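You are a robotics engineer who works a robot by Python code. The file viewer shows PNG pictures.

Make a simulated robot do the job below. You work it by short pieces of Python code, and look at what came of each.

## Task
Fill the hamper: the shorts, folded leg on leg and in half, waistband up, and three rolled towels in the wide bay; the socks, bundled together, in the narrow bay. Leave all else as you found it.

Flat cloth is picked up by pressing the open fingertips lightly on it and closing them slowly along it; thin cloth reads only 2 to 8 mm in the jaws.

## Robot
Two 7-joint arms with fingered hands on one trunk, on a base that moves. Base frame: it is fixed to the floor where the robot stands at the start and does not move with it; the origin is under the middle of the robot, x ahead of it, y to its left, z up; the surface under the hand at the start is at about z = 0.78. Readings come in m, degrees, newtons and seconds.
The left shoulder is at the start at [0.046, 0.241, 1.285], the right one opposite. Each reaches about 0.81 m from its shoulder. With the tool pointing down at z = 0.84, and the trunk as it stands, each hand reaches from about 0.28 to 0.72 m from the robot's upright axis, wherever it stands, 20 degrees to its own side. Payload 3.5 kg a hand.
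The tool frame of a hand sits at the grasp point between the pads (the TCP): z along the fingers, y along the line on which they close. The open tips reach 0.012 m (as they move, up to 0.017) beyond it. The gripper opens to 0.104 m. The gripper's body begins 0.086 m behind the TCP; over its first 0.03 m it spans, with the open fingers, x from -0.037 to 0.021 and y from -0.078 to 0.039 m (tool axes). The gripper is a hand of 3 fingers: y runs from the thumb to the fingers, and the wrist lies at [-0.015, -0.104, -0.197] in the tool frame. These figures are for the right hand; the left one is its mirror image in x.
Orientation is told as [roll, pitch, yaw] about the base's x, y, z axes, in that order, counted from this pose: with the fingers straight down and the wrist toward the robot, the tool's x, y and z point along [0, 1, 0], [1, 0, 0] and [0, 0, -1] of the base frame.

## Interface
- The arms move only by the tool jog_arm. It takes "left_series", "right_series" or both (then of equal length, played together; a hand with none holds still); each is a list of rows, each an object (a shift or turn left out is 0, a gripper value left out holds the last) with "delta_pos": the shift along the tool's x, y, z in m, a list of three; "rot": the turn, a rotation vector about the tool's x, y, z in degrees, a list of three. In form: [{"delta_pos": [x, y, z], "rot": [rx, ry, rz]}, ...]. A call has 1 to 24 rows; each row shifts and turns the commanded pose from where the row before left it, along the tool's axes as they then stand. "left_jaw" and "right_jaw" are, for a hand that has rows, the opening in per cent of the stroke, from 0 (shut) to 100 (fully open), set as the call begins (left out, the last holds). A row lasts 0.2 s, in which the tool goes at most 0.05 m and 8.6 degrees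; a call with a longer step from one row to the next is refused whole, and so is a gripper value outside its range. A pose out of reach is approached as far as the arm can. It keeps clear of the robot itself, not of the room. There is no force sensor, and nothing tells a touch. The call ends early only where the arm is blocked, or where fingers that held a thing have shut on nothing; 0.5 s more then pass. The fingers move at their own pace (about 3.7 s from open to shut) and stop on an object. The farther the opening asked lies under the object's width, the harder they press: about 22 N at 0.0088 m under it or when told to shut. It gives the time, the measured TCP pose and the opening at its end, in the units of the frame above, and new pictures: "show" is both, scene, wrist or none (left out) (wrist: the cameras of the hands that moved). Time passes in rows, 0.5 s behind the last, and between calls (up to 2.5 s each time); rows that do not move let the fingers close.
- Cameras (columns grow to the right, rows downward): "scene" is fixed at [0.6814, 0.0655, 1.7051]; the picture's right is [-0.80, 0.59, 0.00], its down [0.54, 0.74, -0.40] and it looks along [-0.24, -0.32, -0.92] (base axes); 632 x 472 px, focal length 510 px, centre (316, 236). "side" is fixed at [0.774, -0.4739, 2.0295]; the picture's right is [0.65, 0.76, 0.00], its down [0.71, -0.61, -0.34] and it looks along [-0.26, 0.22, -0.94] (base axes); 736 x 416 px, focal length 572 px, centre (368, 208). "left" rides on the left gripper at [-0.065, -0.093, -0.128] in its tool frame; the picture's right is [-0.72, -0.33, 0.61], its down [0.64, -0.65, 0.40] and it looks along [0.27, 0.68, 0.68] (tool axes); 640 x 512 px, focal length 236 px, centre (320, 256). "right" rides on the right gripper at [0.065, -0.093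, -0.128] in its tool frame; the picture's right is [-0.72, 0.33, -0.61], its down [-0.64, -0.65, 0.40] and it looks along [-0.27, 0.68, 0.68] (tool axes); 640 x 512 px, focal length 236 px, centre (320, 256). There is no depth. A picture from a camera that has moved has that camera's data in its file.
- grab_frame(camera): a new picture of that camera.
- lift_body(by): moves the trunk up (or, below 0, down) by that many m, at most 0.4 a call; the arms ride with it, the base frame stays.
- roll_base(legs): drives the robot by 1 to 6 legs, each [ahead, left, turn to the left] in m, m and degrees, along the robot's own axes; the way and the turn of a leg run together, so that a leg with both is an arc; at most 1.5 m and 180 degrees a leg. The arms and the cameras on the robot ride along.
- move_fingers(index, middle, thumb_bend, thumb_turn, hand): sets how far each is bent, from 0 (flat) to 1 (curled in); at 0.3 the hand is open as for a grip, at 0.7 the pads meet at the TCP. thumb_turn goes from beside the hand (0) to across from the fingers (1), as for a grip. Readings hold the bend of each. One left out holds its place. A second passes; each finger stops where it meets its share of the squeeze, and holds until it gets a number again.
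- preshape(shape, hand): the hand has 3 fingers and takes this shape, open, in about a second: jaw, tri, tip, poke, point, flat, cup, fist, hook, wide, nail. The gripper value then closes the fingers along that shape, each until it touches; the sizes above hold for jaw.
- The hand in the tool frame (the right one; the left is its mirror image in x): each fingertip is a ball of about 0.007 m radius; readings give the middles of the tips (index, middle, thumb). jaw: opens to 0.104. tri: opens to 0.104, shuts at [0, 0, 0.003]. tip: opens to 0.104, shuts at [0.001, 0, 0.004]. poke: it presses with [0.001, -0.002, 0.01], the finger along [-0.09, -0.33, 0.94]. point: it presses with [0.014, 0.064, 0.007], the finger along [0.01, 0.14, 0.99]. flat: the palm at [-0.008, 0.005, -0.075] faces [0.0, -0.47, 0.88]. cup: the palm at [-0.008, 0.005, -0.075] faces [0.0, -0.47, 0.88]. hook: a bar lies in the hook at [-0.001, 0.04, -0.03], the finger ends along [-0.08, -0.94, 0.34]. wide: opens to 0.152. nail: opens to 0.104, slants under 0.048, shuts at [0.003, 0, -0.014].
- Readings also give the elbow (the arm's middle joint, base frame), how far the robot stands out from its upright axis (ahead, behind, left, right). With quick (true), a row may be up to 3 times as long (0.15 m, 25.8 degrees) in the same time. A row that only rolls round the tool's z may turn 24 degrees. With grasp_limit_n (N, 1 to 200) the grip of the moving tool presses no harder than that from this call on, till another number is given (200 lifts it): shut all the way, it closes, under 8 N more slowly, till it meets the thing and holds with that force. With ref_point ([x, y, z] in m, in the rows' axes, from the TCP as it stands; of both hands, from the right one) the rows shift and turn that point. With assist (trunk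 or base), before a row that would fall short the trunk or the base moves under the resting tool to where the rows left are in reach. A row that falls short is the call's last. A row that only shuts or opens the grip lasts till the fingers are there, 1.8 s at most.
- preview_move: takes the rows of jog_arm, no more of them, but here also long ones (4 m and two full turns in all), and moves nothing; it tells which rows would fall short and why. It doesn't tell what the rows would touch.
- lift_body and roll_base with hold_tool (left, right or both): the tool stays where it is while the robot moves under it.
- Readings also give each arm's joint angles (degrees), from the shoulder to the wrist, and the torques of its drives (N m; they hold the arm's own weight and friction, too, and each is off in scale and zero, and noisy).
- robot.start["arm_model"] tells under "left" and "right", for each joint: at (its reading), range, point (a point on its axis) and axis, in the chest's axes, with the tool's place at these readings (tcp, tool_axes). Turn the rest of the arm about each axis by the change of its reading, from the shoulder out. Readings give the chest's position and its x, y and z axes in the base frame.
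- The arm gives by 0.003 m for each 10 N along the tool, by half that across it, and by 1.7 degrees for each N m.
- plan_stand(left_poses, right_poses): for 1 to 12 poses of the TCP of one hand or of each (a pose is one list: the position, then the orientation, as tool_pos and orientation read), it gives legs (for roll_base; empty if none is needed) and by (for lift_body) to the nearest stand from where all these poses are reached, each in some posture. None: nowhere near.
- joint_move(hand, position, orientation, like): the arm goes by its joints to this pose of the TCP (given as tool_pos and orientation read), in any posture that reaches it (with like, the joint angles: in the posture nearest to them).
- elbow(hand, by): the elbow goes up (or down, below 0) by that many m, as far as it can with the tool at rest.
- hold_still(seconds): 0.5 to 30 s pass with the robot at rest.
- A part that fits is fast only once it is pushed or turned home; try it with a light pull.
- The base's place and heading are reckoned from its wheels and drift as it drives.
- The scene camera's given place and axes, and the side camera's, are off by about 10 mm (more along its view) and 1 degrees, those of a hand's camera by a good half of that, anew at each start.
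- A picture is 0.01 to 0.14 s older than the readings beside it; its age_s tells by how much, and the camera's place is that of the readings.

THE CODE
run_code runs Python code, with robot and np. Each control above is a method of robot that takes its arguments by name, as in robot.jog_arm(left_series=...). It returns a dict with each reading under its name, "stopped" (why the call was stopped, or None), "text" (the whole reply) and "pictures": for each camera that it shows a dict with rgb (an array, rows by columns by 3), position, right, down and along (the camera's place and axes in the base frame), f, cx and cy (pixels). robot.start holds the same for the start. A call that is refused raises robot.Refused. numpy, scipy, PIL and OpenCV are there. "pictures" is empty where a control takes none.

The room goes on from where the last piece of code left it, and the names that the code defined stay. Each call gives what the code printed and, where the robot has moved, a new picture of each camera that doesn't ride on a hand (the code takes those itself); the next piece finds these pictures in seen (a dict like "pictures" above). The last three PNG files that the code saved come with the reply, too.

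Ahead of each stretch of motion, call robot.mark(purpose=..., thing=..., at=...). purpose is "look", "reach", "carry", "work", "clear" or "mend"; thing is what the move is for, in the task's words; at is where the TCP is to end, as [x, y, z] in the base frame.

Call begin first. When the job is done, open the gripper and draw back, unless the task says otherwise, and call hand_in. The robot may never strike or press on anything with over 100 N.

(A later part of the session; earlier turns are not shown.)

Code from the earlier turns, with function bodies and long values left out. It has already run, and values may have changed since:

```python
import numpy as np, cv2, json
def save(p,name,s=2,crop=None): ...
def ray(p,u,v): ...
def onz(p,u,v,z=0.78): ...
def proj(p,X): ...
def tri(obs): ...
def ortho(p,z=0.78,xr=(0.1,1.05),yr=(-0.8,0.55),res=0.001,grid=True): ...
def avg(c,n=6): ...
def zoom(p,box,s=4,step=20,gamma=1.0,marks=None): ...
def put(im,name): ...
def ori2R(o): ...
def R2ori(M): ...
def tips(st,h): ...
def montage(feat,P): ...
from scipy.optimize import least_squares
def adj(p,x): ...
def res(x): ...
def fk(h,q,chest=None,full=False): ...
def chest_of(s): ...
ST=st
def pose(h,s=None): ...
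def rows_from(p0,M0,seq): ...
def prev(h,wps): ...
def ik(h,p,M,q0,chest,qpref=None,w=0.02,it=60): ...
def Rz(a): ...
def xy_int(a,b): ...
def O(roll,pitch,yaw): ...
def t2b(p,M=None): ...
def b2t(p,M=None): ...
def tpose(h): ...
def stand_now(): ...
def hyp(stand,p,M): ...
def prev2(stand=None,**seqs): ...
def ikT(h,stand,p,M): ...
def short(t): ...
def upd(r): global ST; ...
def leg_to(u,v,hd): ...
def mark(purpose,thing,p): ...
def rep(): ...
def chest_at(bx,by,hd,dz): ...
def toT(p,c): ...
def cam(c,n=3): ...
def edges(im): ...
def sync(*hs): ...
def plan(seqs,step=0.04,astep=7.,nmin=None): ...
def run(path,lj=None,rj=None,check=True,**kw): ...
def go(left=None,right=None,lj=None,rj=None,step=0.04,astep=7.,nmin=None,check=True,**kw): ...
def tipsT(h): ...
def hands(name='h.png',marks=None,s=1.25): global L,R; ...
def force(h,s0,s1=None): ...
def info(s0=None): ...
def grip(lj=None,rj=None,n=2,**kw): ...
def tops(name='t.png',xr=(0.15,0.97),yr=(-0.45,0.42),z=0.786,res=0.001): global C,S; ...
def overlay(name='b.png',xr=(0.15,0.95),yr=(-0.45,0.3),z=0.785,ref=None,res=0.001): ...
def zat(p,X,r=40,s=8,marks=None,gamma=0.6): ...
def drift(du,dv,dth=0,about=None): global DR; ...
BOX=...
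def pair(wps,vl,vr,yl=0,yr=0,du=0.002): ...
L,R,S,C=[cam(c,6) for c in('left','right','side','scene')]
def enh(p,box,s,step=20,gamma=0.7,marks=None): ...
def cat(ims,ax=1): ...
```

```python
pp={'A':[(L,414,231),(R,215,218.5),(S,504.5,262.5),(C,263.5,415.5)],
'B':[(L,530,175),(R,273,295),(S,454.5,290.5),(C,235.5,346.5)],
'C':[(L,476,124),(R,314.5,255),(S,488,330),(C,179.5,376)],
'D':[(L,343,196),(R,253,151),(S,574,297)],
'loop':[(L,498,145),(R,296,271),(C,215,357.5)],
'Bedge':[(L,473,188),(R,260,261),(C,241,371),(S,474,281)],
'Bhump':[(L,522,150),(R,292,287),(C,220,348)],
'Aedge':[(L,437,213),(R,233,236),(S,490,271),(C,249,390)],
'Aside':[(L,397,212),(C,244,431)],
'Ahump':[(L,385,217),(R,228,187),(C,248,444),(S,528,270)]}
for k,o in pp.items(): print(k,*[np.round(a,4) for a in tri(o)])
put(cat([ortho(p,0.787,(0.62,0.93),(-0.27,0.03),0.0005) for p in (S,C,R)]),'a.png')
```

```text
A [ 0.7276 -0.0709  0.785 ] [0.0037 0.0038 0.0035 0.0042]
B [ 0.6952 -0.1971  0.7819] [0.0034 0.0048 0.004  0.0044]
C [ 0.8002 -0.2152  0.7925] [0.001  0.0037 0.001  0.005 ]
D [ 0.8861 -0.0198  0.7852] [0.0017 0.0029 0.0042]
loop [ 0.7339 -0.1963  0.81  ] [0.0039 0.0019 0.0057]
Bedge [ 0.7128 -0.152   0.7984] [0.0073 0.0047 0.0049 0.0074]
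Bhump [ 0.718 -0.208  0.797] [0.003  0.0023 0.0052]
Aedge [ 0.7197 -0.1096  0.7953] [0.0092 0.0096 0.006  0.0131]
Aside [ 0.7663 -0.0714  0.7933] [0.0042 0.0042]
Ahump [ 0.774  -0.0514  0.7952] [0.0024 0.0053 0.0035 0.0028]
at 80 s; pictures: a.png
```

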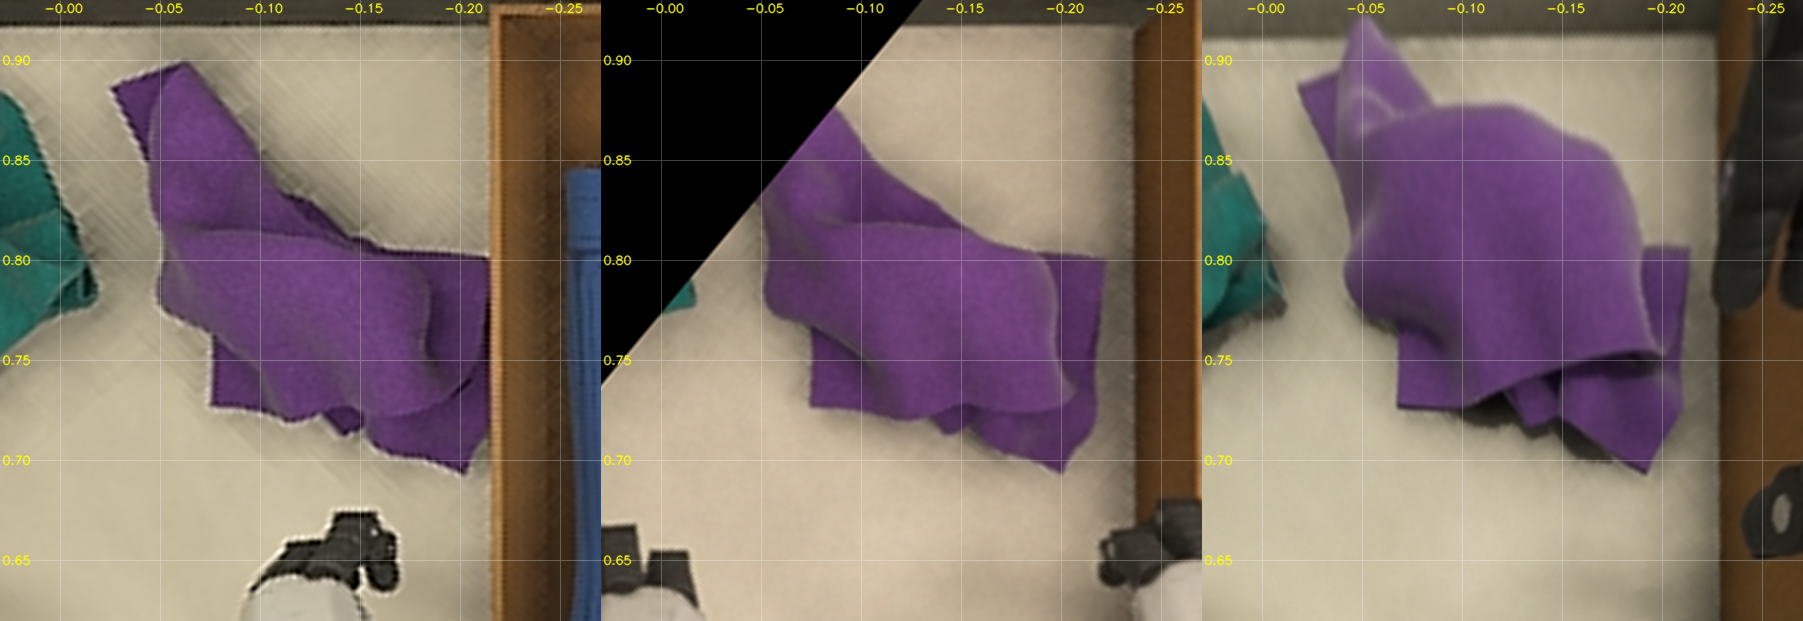

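```python
def register(obs,known=None,rot=False,apply=True):
    # obs: name -> [(camera dict,u,v)]; hand cameras are L and R
    ks=list(obs);known=known or {};c=np.array([*stand_now()[:2],0])
    X0=[known[k] if k in known else tri(obs[k])[0] for k in ks]
    def f(x):
        r=[x[2]/(0.5 if rot else 1e-4)]
        for j,k in enumerate(ks):
            X=x[3+3*j:6+3*j]
            if k in known: r+=list((X-known[k])/0.001)
            for p,u,v in obs[k]:
                Y=Rz(-x[2])@(X-c-[x[0],x[1],0])+c if (p is L or p is R) else X
                r+=list(proj(p,Y)-[u,v])
        return np.array(r)
    s=least_squares(f,np.r_[0,0,0,np.ravel(X0)],loss='soft_l1');x=s.x
    print('drift',x[:3].round(4),'rms',np.sqrt((s.fun**2).mean()).round(2))
    if apply: drift(x[0],x[1],x[2],c[:2])
    return {k:x[3+3*j:6+3*j].round(4) for j,k in enumerate(ks)}
print(register({k:pp[k] for k in 'ABCD'},rot=True))
mark('reach','purple towel',[0.744,-0.091,0.794])
r=go(left=[([0.70,-0.055,0.88],O(0,-2,-16)),([0.743,-0.091,0.825],O(0,-2,-25))],right=[([0.615,-0.21,0.935],O(0,0,6)),([0.61,-0.225,0.935],O(0,0,8))],lj=28,rj=30,step=0.035)
hands(marks=[[*t[:2],0.786] for t in tipsT('left')]);rep()
```

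```text
drift [ 0.0007 -0.0111  0.2615] rms 0.58
{'A': array([ 0.7273, -0.0751,  0.7865]), 'B': array([ 0.6945, -0.1996,  0.7871]), 'C': array([ 0.7984, -0.219 ,  0.7958]), 'D': array([ 0.8852, -0.0252,  0.7872])}
left err mm [-0.2  0.1 -0.4] ang 0.2 gap 0.028 at [ 0.7428 -0.0909  0.8246]
right err mm [-0.1 -0.1 -0.3] ang 0.3 gap 0.0318 at [ 0.6099 -0.2251  0.9347]
left [ 0.7428 -0.0909  0.8246] [ -0.1  -2.  -24.8] gap 0.028 q [71.4, 2.8, -44.3, 52.9, 34.4, -61.5, 7.8] elbow [0.4  0.1  0.99]
right [ 0.6099 -0.2251  0.9347] [-0.2 -0.2  8. ] gap 0.0318 q [74.1, 24.5, -53.9, 106.8, 37.9, -97.5, 51.5] elbow [ 0.4  -0.48  1.01]
stand [ 0.04  -0.138  0.861 -0.158] t 82.0
at 82 s; pictures: scene, side, h.png
```

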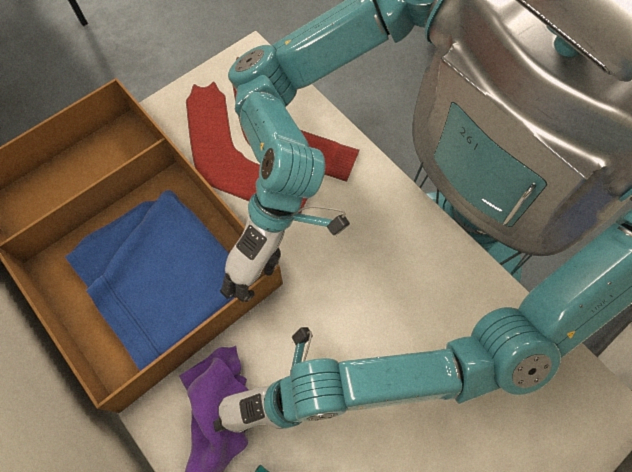

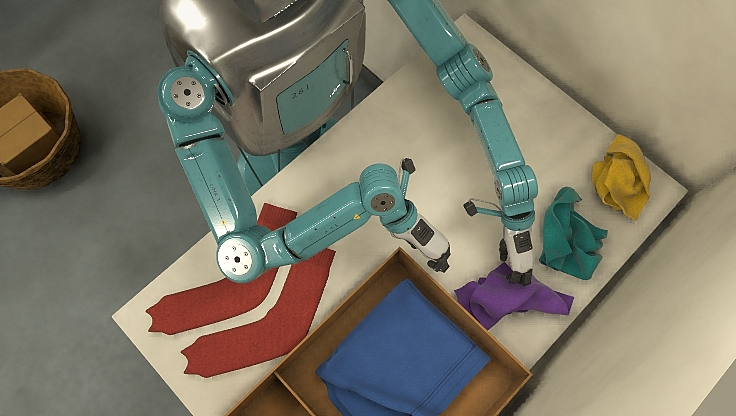

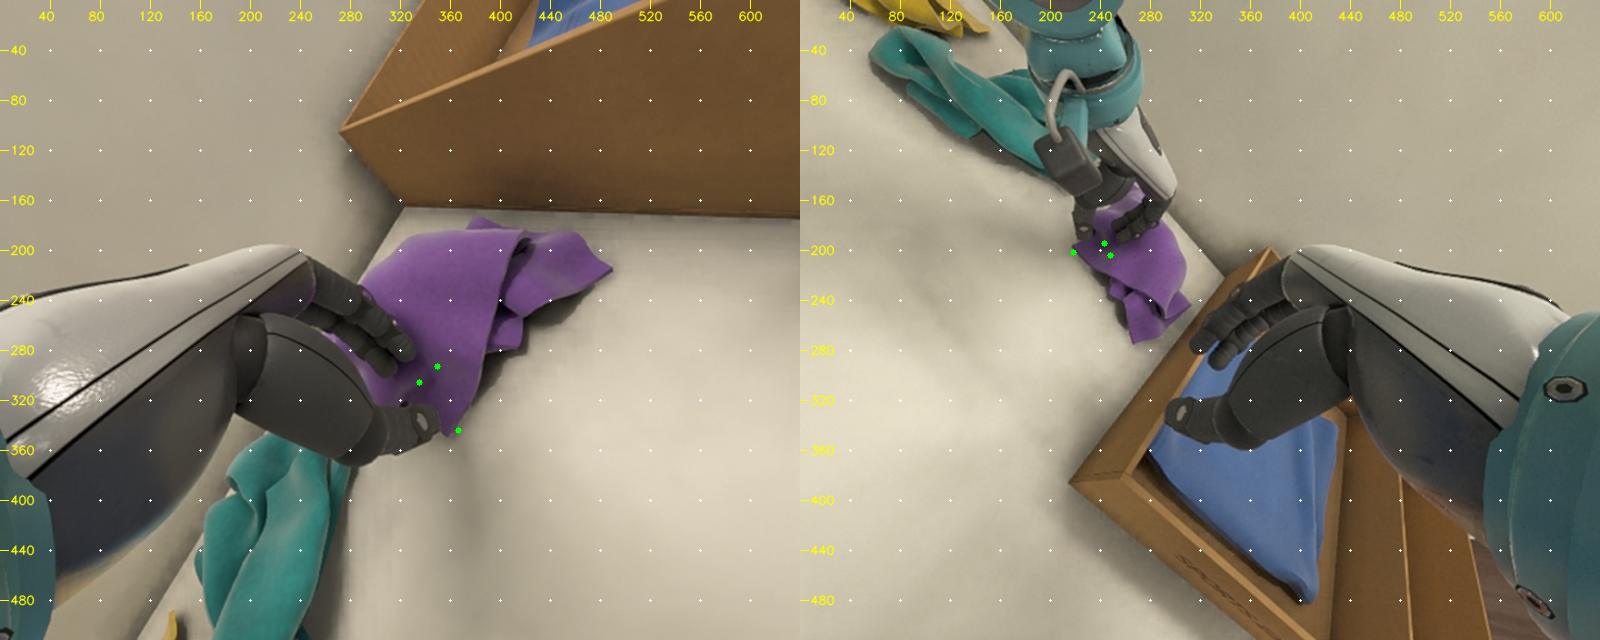

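```python
sF=ST
r=go(left=[([0.747,-0.091,0.792],O(0,-2,-25))],step=0.012);info(sF)
grip(lj=0);info(sF);hands()
```

```text
left err mm [ 0.9 -0.6  4.9] ang 0.7 gap 0.028 at [ 0.7479 -0.0916  0.7969]
left tips [[-0.0055, 0.0203, 0.0041], [0.0109, 0.0197, 0.0018], [0.0006, -0.0219, 0.0025]] bend [0.6, 0.6, 0.59, 1.0] tipz [0.7868 0.789  0.7864] F [-0.5  1.4  7.8]
right tips [[0.0061, 0.0229, 0.0039], [-0.0109, 0.0227, 0.0035], [0.0002, -0.0238, 0.0032]] bend [0.58, 0.58, 0.58, 1.0] tipz [0.9241 0.9245 0.9246] F [ 0.1 -0.   0.2]
gaps 0.0 0.0318 dt 2.4 z 0.7969 0.935
left tips [[-0.0062, 0.0049, 0.0052], [0.0095, 0.0053, 0.0049], [-0.0006, -0.0083, 0.004]] bend [0.68, 0.7, 0.7, 1.0] tipz [0.7849 0.7852 0.7855] F [ 1.3 -0.2  6.5]
right tips [[0.0061, 0.0229, 0.0039], [-0.0109, 0.0227, 0.0035], [0.0002, -0.0238, 0.0032]] bend [0.58, 0.58, 0.58, 1.0] tipz [0.9242 0.9246 0.9247] F [ 0.3  0.1 -0.5]
at 85 s; pictures: scene, side, h.png
```

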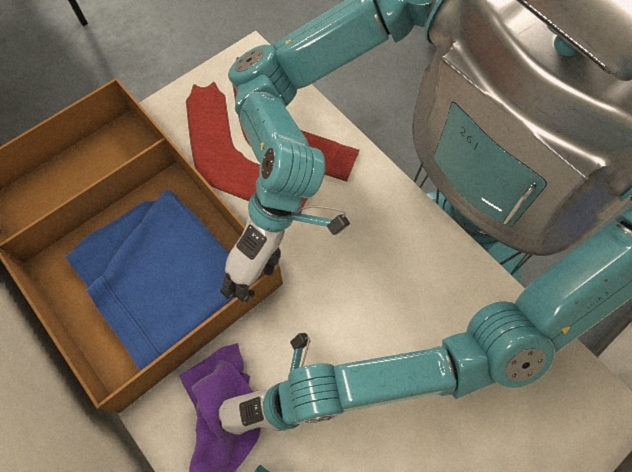

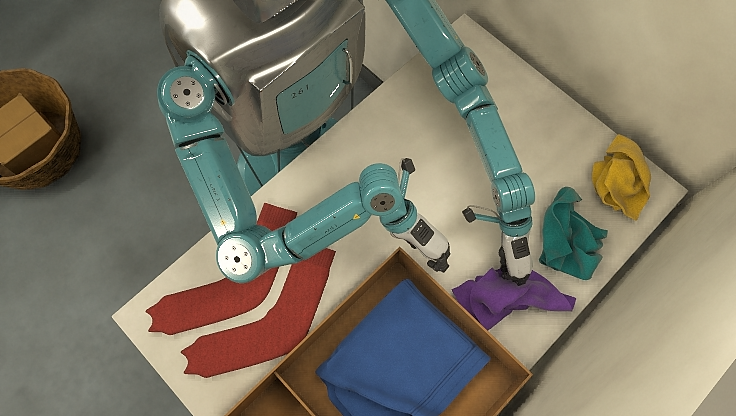

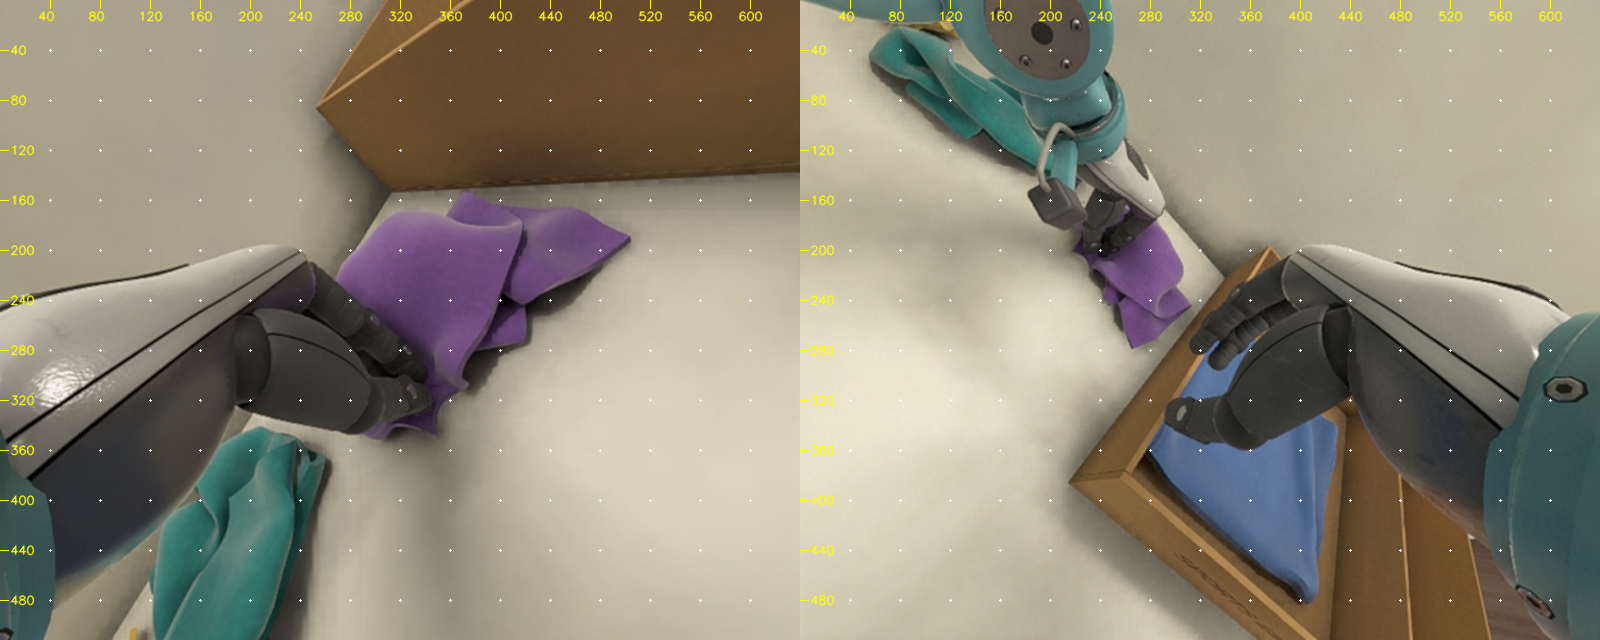

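```python
mark('work','purple towel',[0.68,-0.03,0.85])
r=go(left=[([0.742,-0.088,0.82],O(0,-2,-25)),([0.685,-0.035,0.845],O(0,-2,-20))],step=0.018);info();hands()
S,C=cam('side'),cam('scene')
```

```text
left err mm [-0.5  0.5 -0.5] ang 0.2 gap 0.0 at [ 0.6845 -0.0345  0.8445]
left tips [[-0.0063, 0.0041, 0.0053], [0.0112, 0.0035, 0.0045], [0.0, -0.0082, 0.0038]] bend [0.68, 0.7, 0.7, 1.0] tipz [0.8323 0.8332 0.8334] F 
right tips [[0.0061, 0.0229, 0.0039], [-0.0109, 0.0227, 0.0035], [0.0002, -0.0238, 0.0032]] bend [0.58, 0.58, 0.58, 1.0] tipz [0.9237 0.9242 0.9244] F
at 90 s; pictures: scene, side, h.png
```

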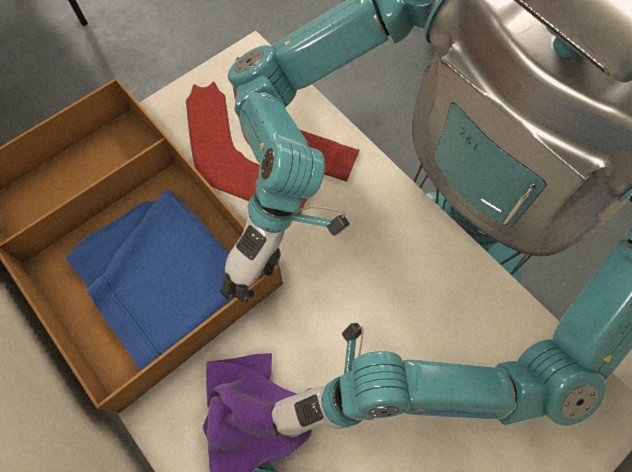

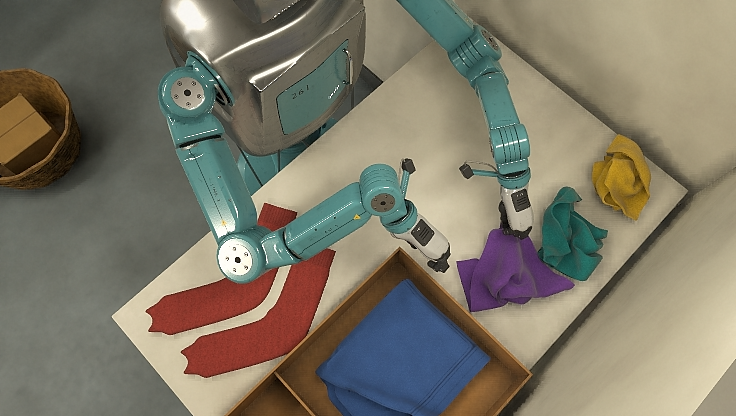

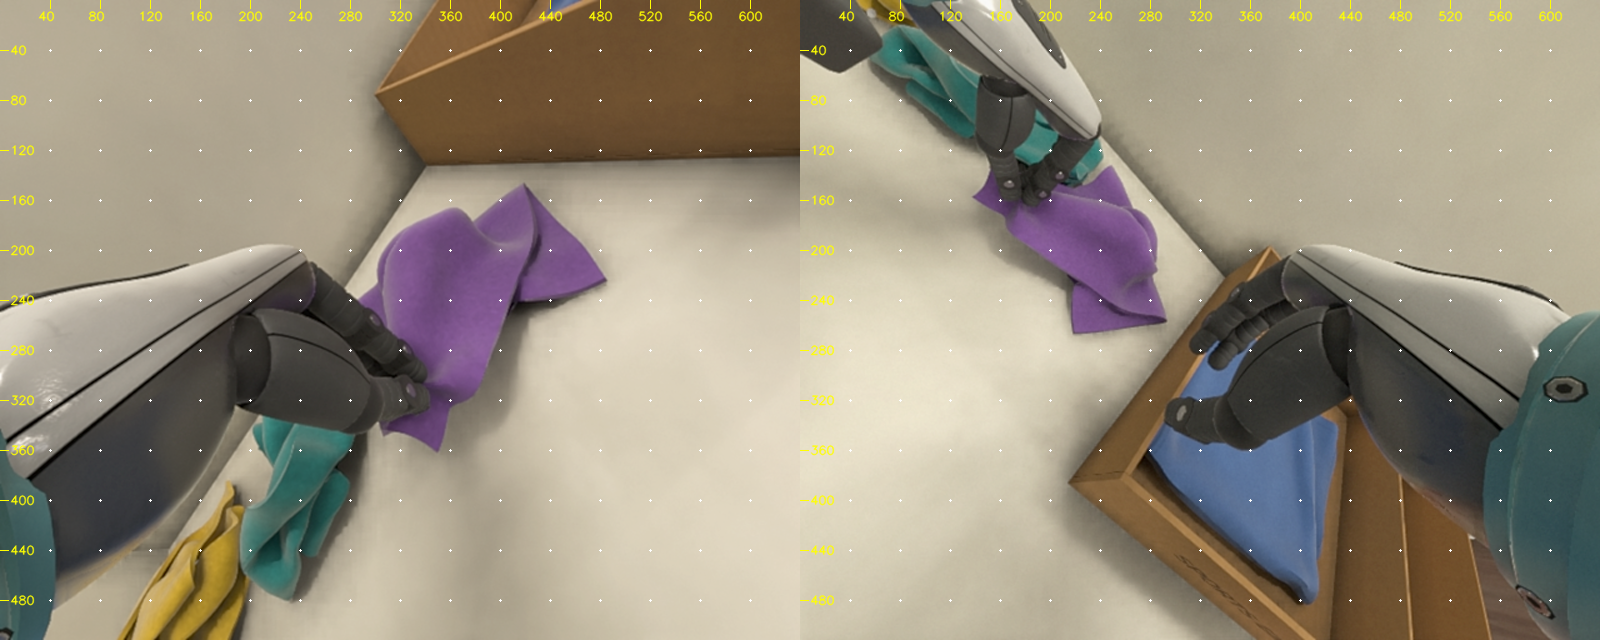

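```python
put(cat([enh(L,(275,135,495,375),4),enh(R,(125,120,305,280),5)]),'a.png')
put(cat([enh(S,(445,215,585,320),7),enh(C,(195,340,320,472),6)]),'b.png')
```

```text
at 90 s; pictures: a.png, b.png
```

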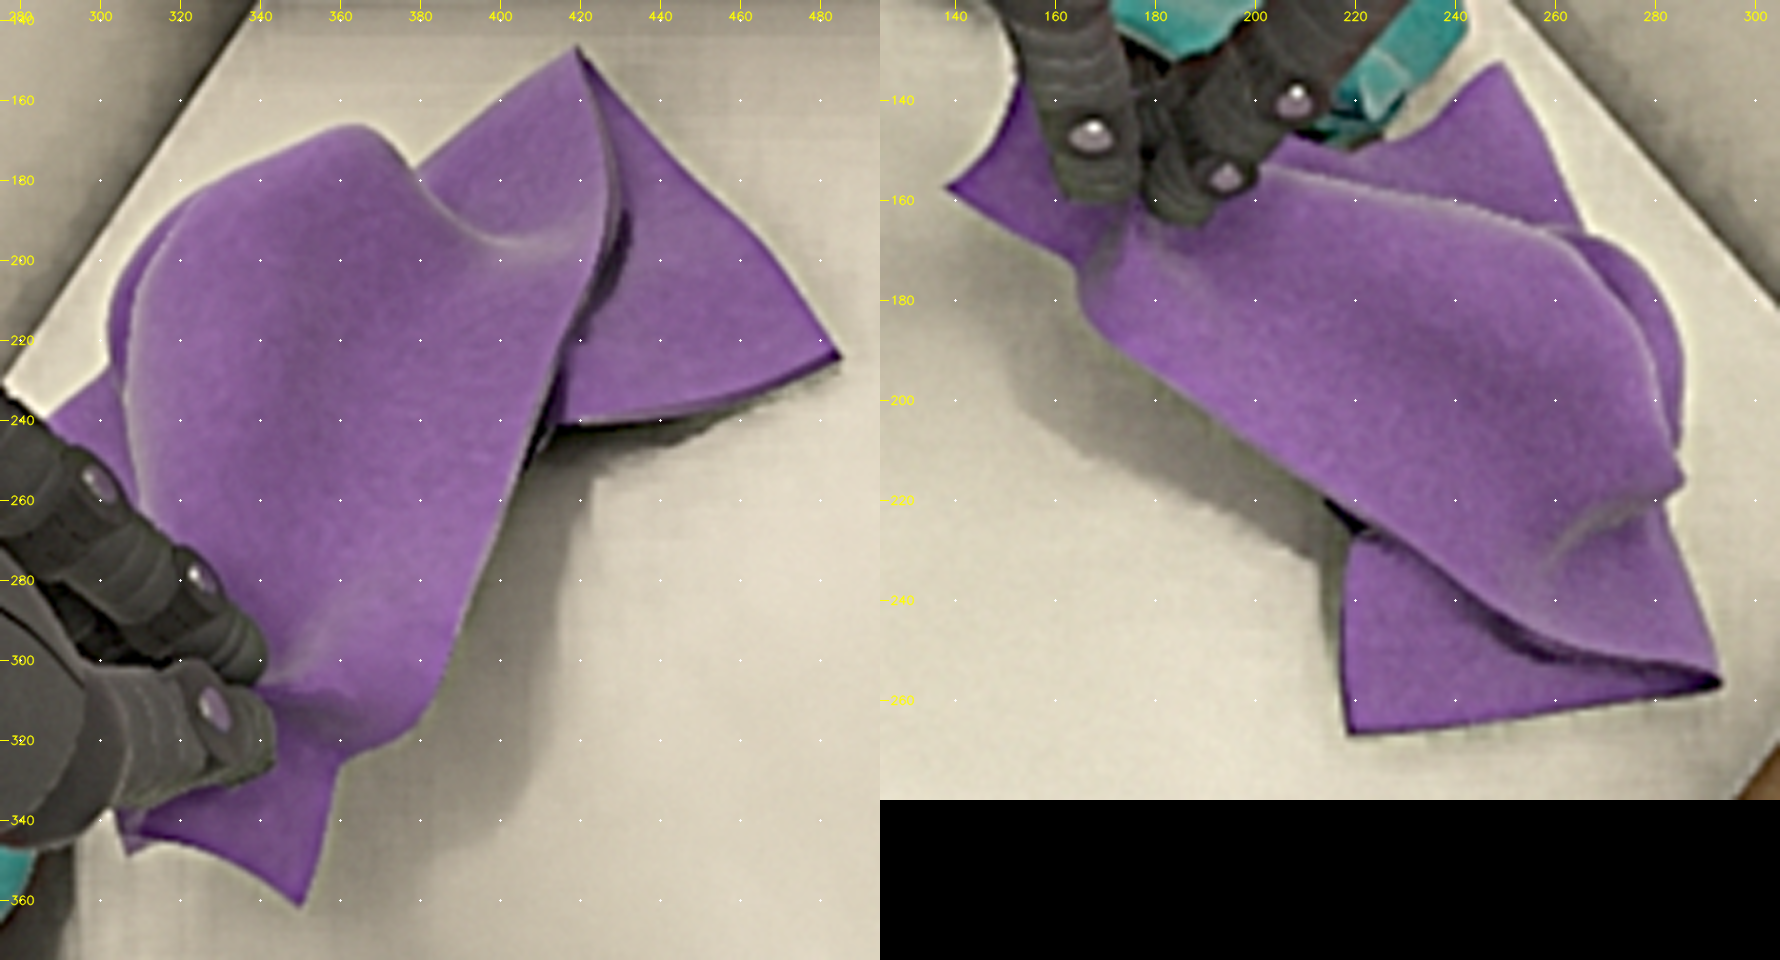

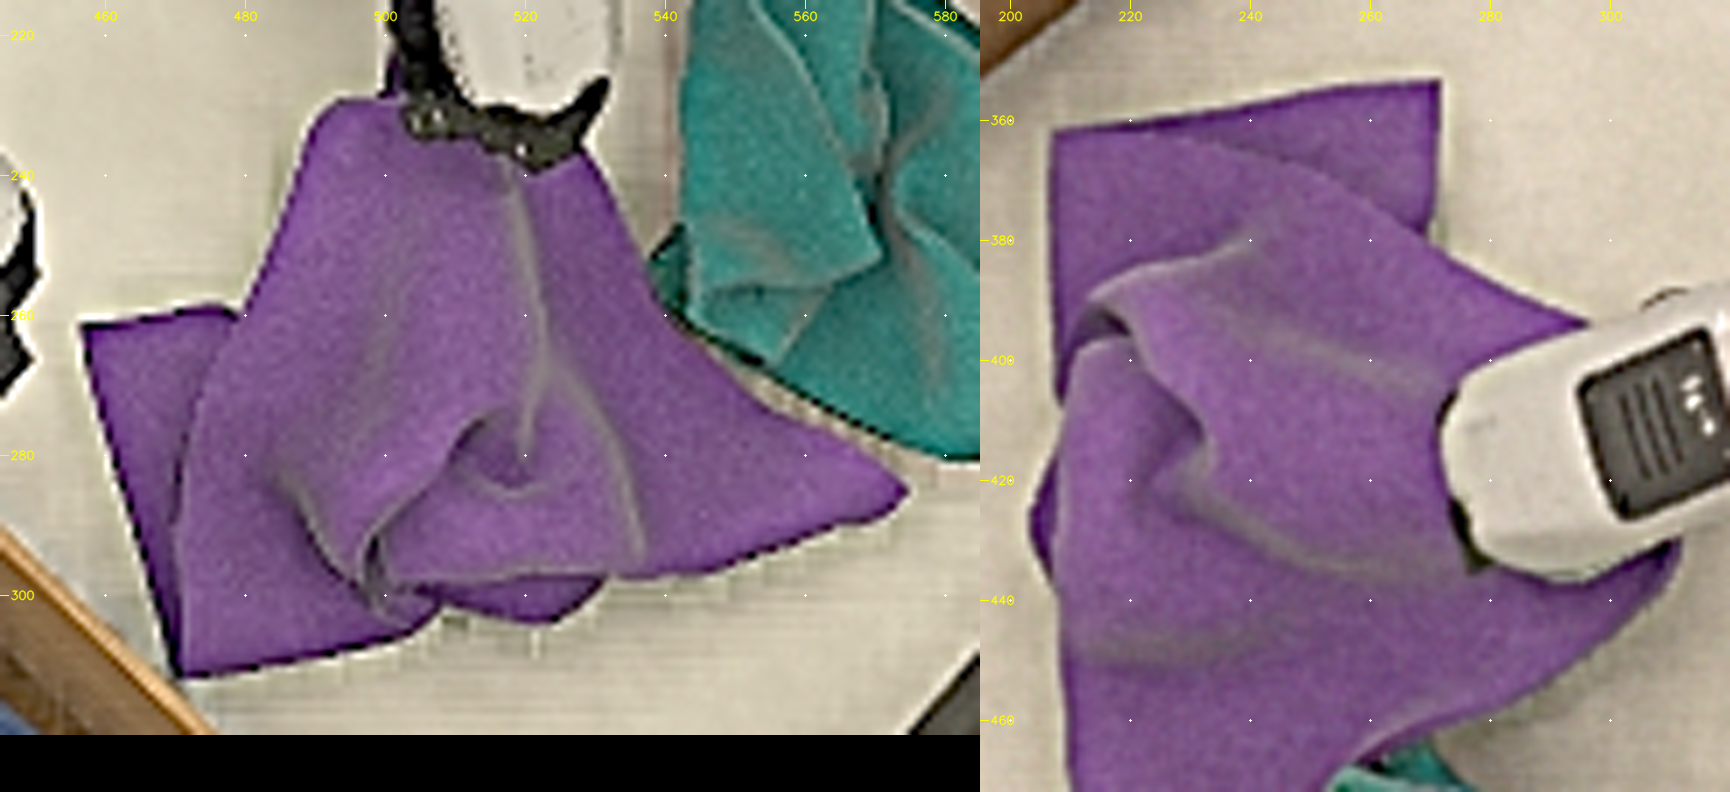

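```python
pp={'B':[(L,485,224),(R,218.5,267),(S,456.5,261.5),(C,271.5,353.5)],'C':[(L,419,146.5),(R,293.5,256.5),(S,470,312),(C,207,361.5)],'E':[(L,415,241),(R,219,228),(S,479,260),(C,270,378)],'A':[(L,350,362),(R,138,157)]}
X={k:tri(o) for k,o in pp.items()};print(X)
B=X['B'][0];e1=(X['C'][0]-B)[:2];e2=(X['E'][0]-B)[:2];print(np.degrees(np.arctan2(e1[1],e1[0])),np.degrees(np.arctan2(e2[1],e2[0])))
def dirv(a): return np.array([np.cos(np.radians(a)),np.sin(np.radians(a)),0])
yw=-8;tg=B+0.033*dirv(-3);print(tg)
mark('reach','purple towel',[*tg[:2],0.794])
r=go(left=[([0.685,-0.032,0.848],O(0,-2,-38)),([0.685,-0.03,0.85],O(0,-2,-50))],right=[([0.66,-0.175,0.90],O(0,-2,0)),([*tg[:2],0.825],O(0,-2,yw))],rj=32,step=0.03)
hands(marks=[[*t[:2],0.786] for t in tipsT('right')]);rep()
```

```text
{'B': (array([ 0.65249019, -0.14927399,  0.78561799]), [0.0016, 0.0009, 0.0011, 0.0007]), 'C': (array([ 0.74948132, -0.21044514,  0.7903526 ]), [0.0021, 0.0014, 0.0027, 0.0011]), 'E': (array([ 0.68336191, -0.11424619,  0.79969311]), [0.0024, 0.0004, 0.0023, 0.0033]), 'A': (array([ 0.65977628, -0.01218797,  0.81993107]), [0.0005, 0.0005])}
-32.239144113291424 48.60867805134582
[ 0.68544496 -0.15100107  0.78561799]
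left err mm [-0.   0.1  0. ] ang 0.2 gap 0.0 at [ 0.685  -0.0299  0.85  ]
right err mm [-0.1  0.4 -0.1] ang 0.2 gap 0.0335 at [ 0.6853 -0.1506  0.8249]
left [ 0.685  -0.0299  0.85  ] [  0.2  -2.1 -50. ] gap 0.0 q [66.9, 19.1, -41.1, 72.7, 58.4, -71.2, -19.2] elbow [0.38 0.19 0.98]
right [ 0.6853 -0.1506  0.8249] [-0.2 -2.1 -7.9] gap 0.0335 q [72.2, 4.2, -63.9, 71.7, 18.9, -83.5, 64.5] elbow [ 0.41 -0.37  0.98]
stand [ 0.039 -0.139  0.361 -0.16 ] t 91.4
at 91 s; pictures: scene, side, h.png
```

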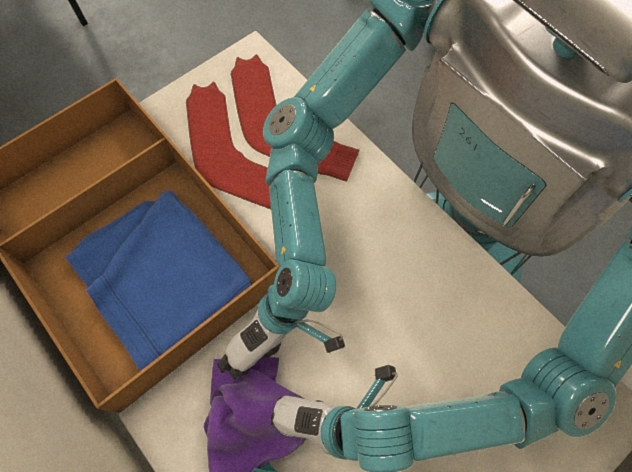

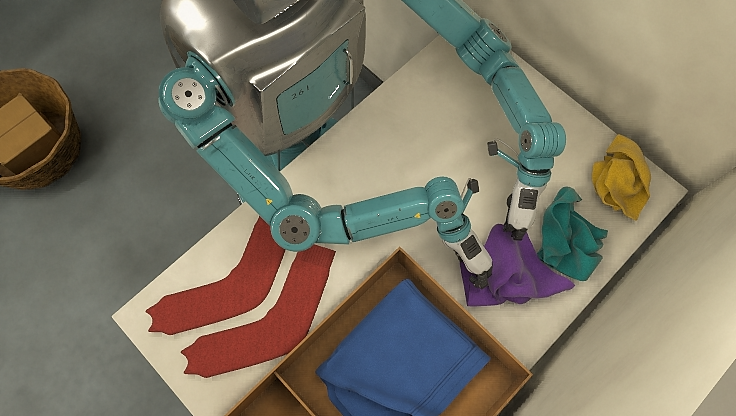

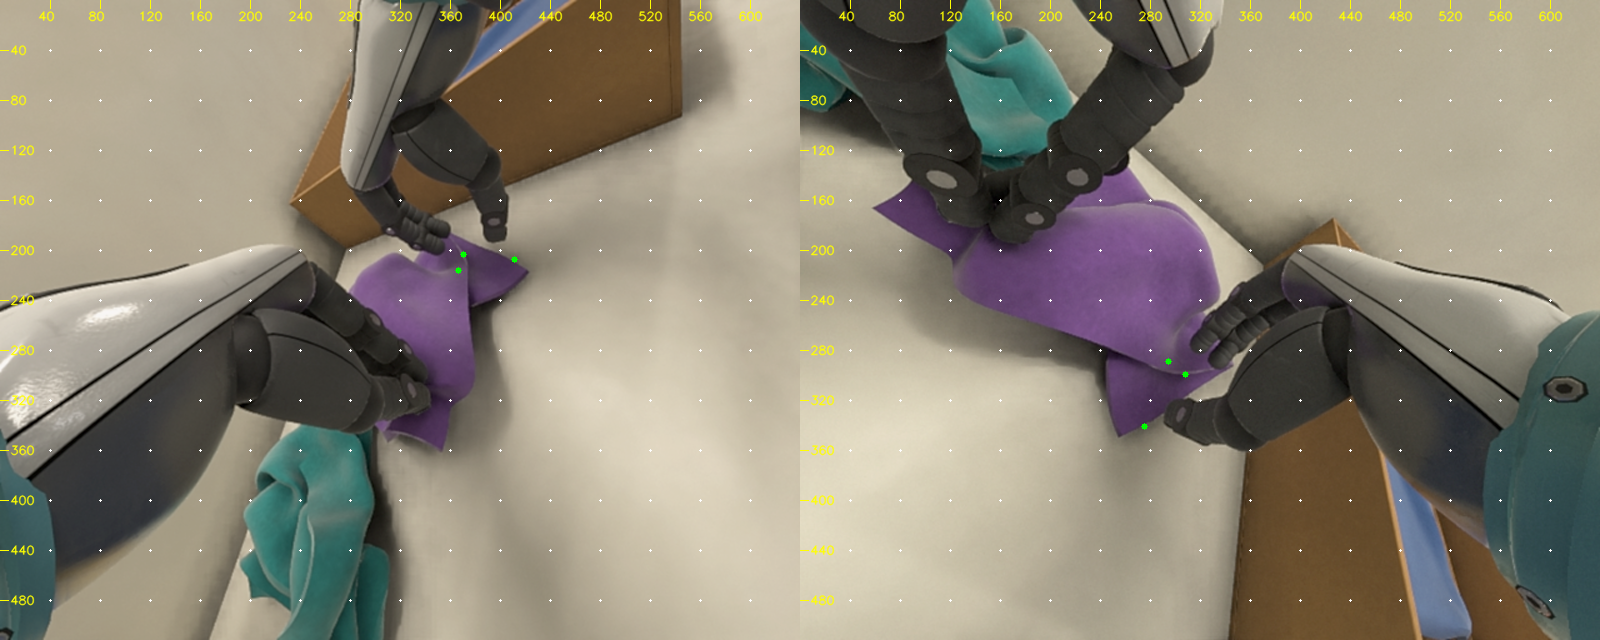

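```python
put(cat([enh(L,(335,165,435,265),8,10),enh(R,(230,260,350,360),8,10)]),'a.png')
print(tri([(L,423,217),(R,255,349.5)]))
put(cat([ortho(p,0.787,(0.62,0.80),(-0.24,-0.06),0.0003) for p in (L,R)]),'b.png')
```

```text
(array([ 0.64894826, -0.13451999,  0.7848962 ]), [0.0002, 0.0002])
at 91 s; pictures: a.png, b.png
```

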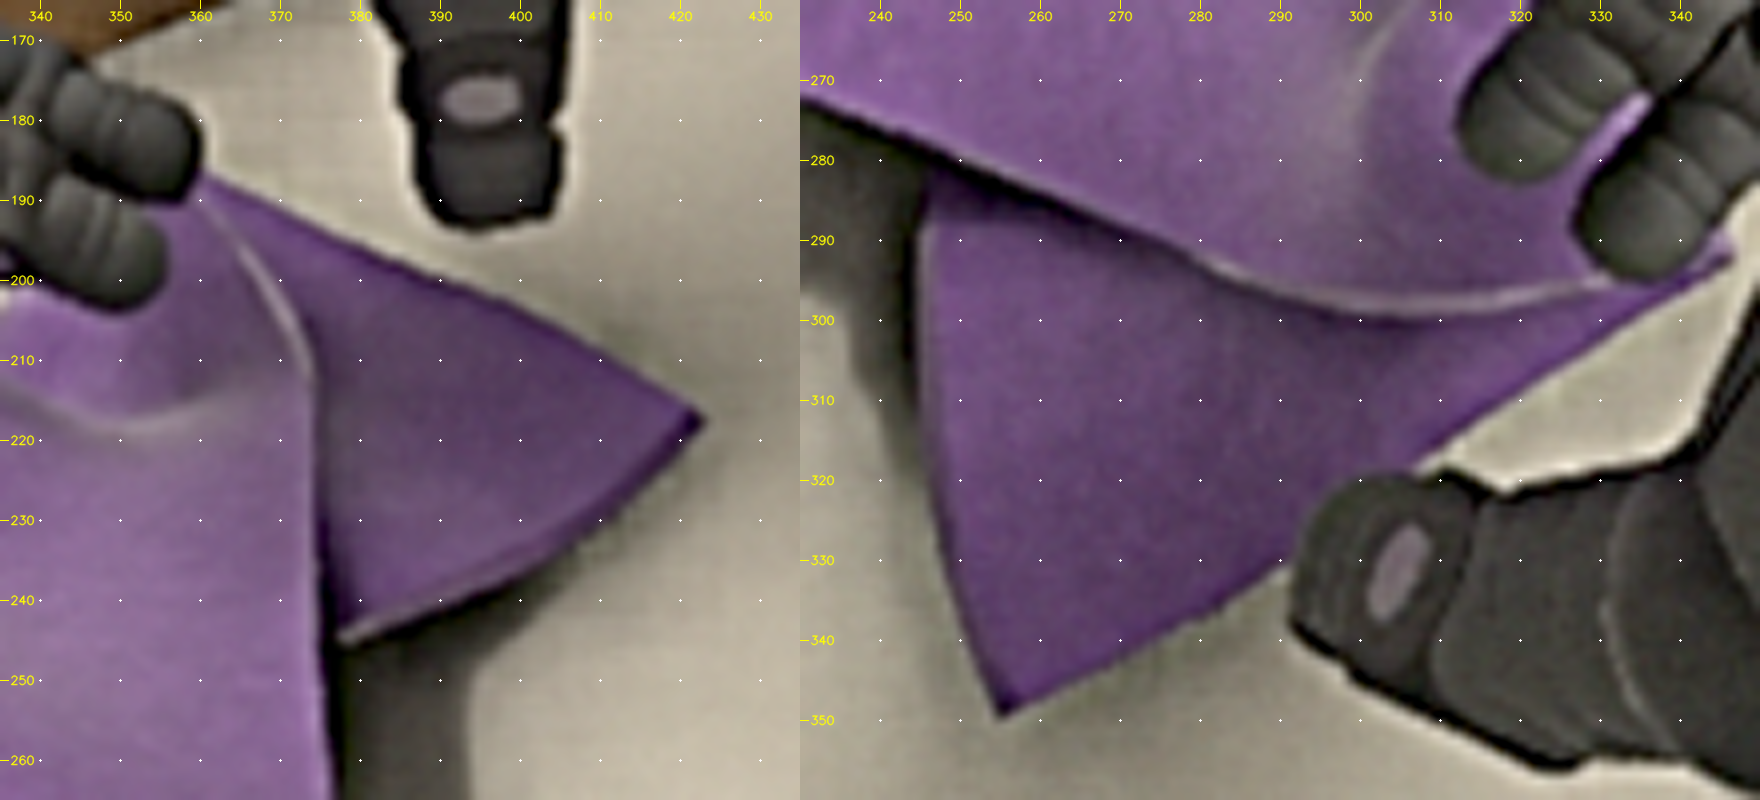

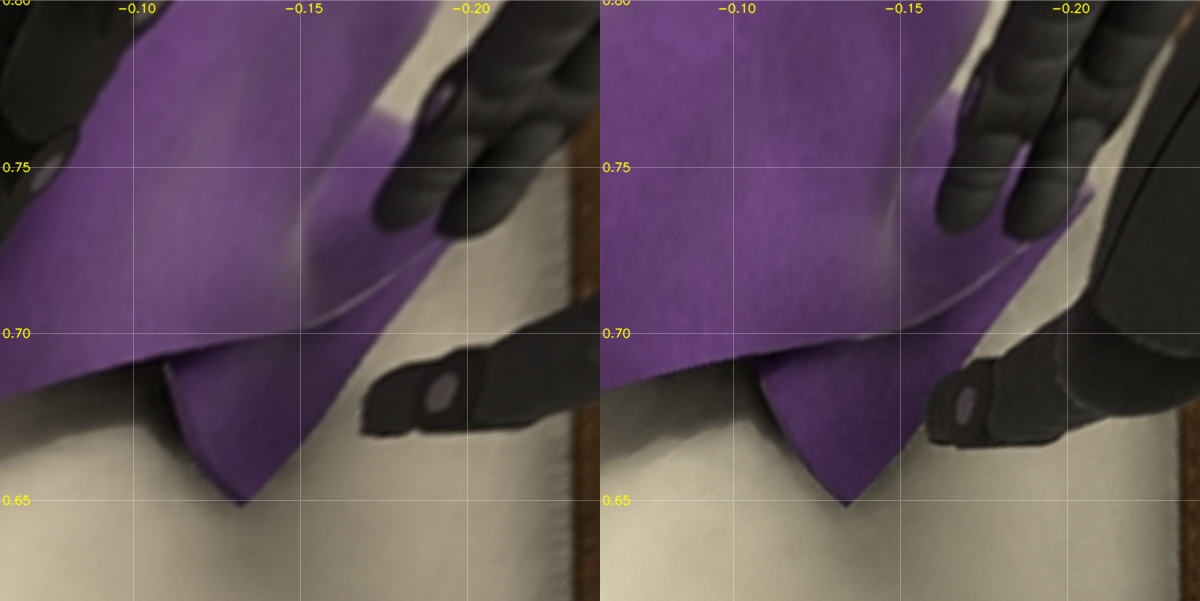

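```python
r=go(left=[([0.725,-0.045,0.885],O(0,-2,-45))],right=[([0.679,-0.138,0.82],O(0,-2,-8))],step=0.02)
hands(marks=[[*t[:2],0.786] for t in tipsT('right')])
put(cat([ortho(p,0.787,(0.62,0.80),(-0.24,-0.06),0.0003) for p in (L,R)]),'b.png')
```

```text
left err mm [ 0.4  0.2 -0.1] ang 0.1 gap 0.0 at [ 0.7254 -0.0448  0.8849]
right err mm [-0.2 -0.4 -0.5] ang 0.3 gap 0.0335 at [ 0.6788 -0.1384  0.8195]
at 92 s; pictures: scene, side, h.png, b.png
```

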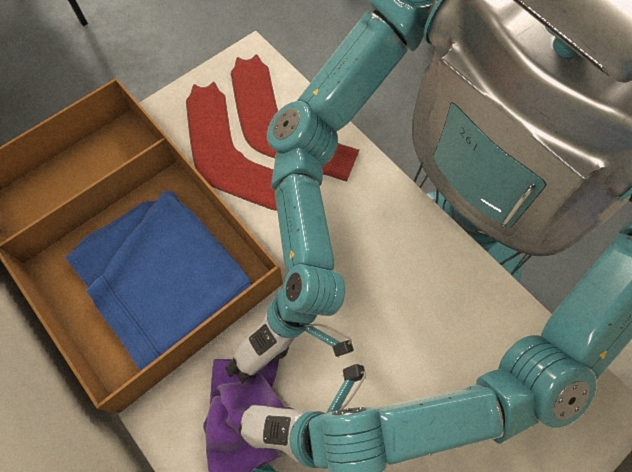

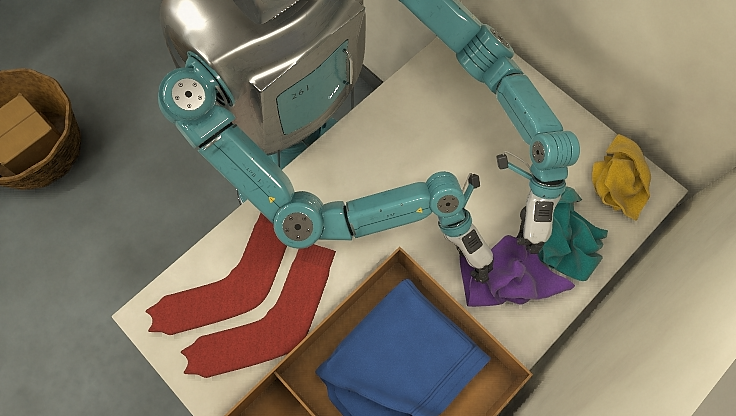

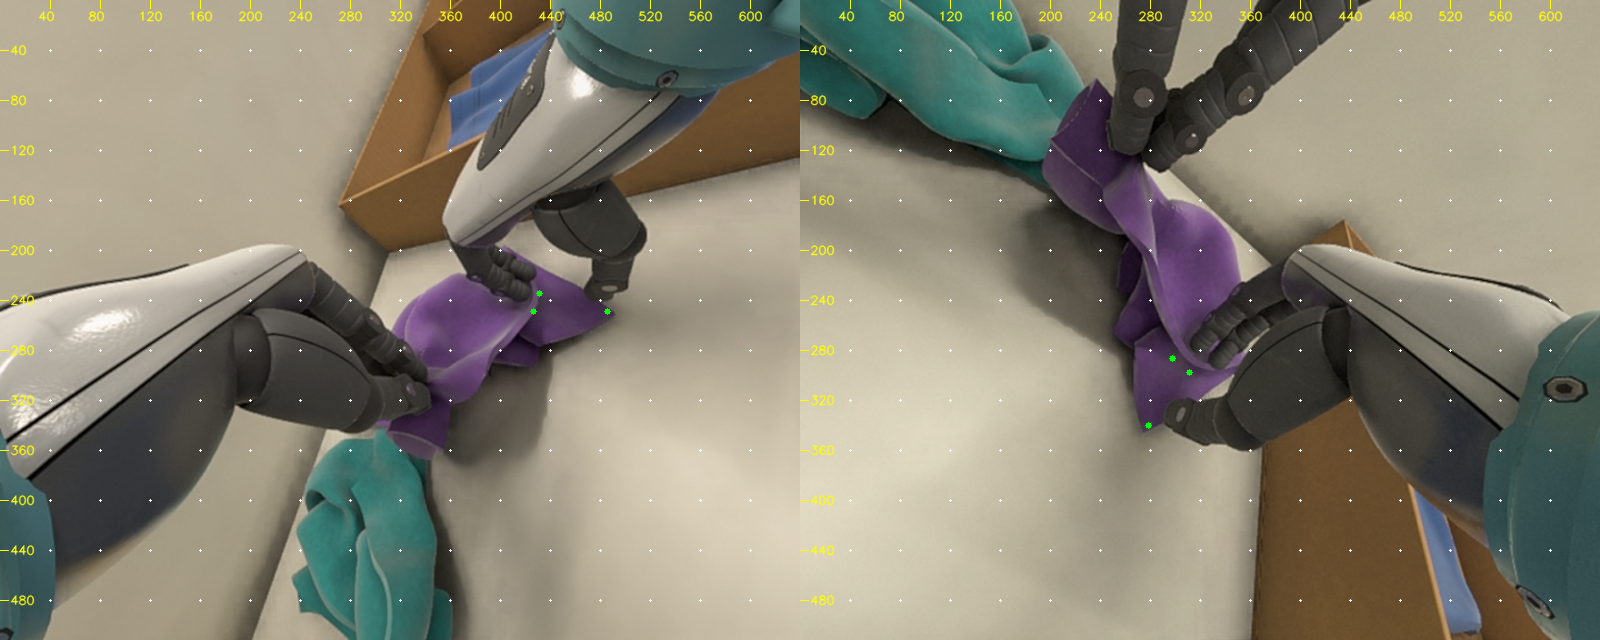

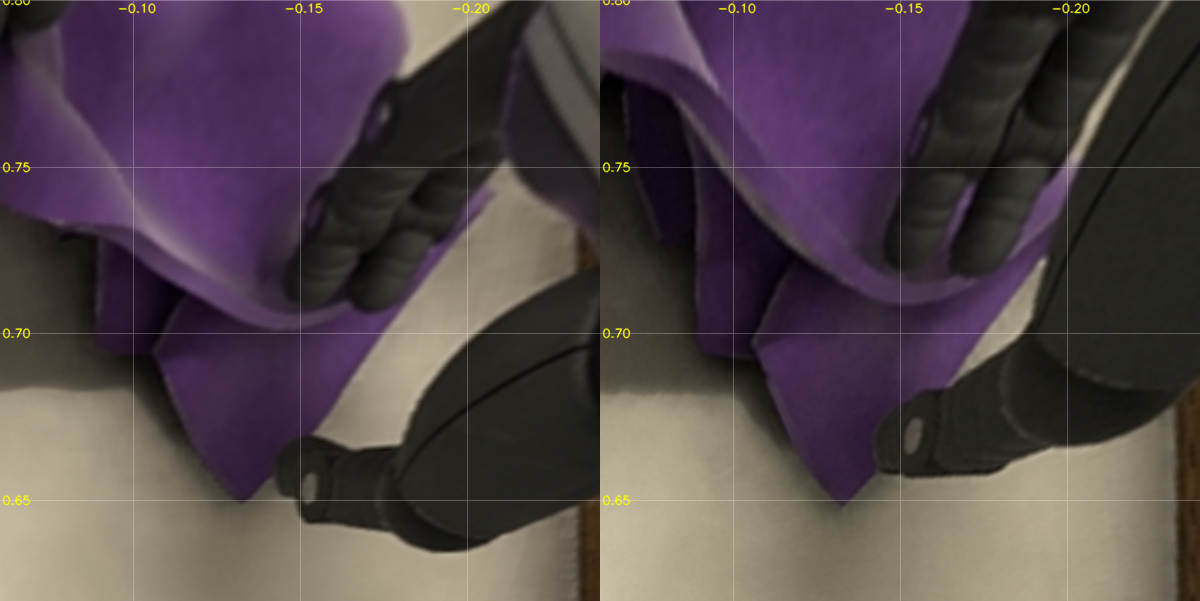

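```python
sF=ST
r=go(right=[([0.668,-0.136,0.806],O(0,-3,-8)),([0.670,-0.136,0.792],O(0,-3,-8))],rj=24,step=0.008);info(sF)
grip(rj=0);info(sF);hands()
```

```text
right err mm [0.2 0.5 2.3] ang 0.2 gap 0.0256 at [ 0.6702 -0.1355  0.7943]
left tips [[-0.006, 0.0049, 0.0045], [0.0112, 0.0035, 0.0045], [0.0, -0.0082, 0.0038]] bend [0.68, 0.71, 0.7, 1.0] tipz [0.8735 0.8734 0.8737] F [ 0.5  0.1 -0.4]
right tips [[0.0063, 0.018, 0.0024], [-0.0114, 0.0186, 0.0039], [-0.0005, -0.0191, 0.0019]] bend [0.62, 0.61, 0.6, 1.0] tipz [0.7859 0.7844 0.7844] F [-1.2 -0.5  6.6]
gaps 0.0 0.0 dt 2.0 z 0.8849 0.794
left tips [[-0.006, 0.0049, 0.0045], [0.0112, 0.0035, 0.0045], [0.0, -0.0082, 0.0038]] bend [0.68, 0.71, 0.7, 1.0] tipz [0.8736 0.8735 0.8738] F [ 0.6 -0.  -0.3]
right tips [[0.0081, 0.0018, 0.0038], [-0.011, -0.003, 0.0023], [-0.0019, -0.0009, 0.0026]] bend [0.7, 0.72, 0.7, 1.0] tipz [0.7833 0.7845 0.7844] F [-2.5 -0.2  7.1]
at 96 s; pictures: scene, side, h.png
```

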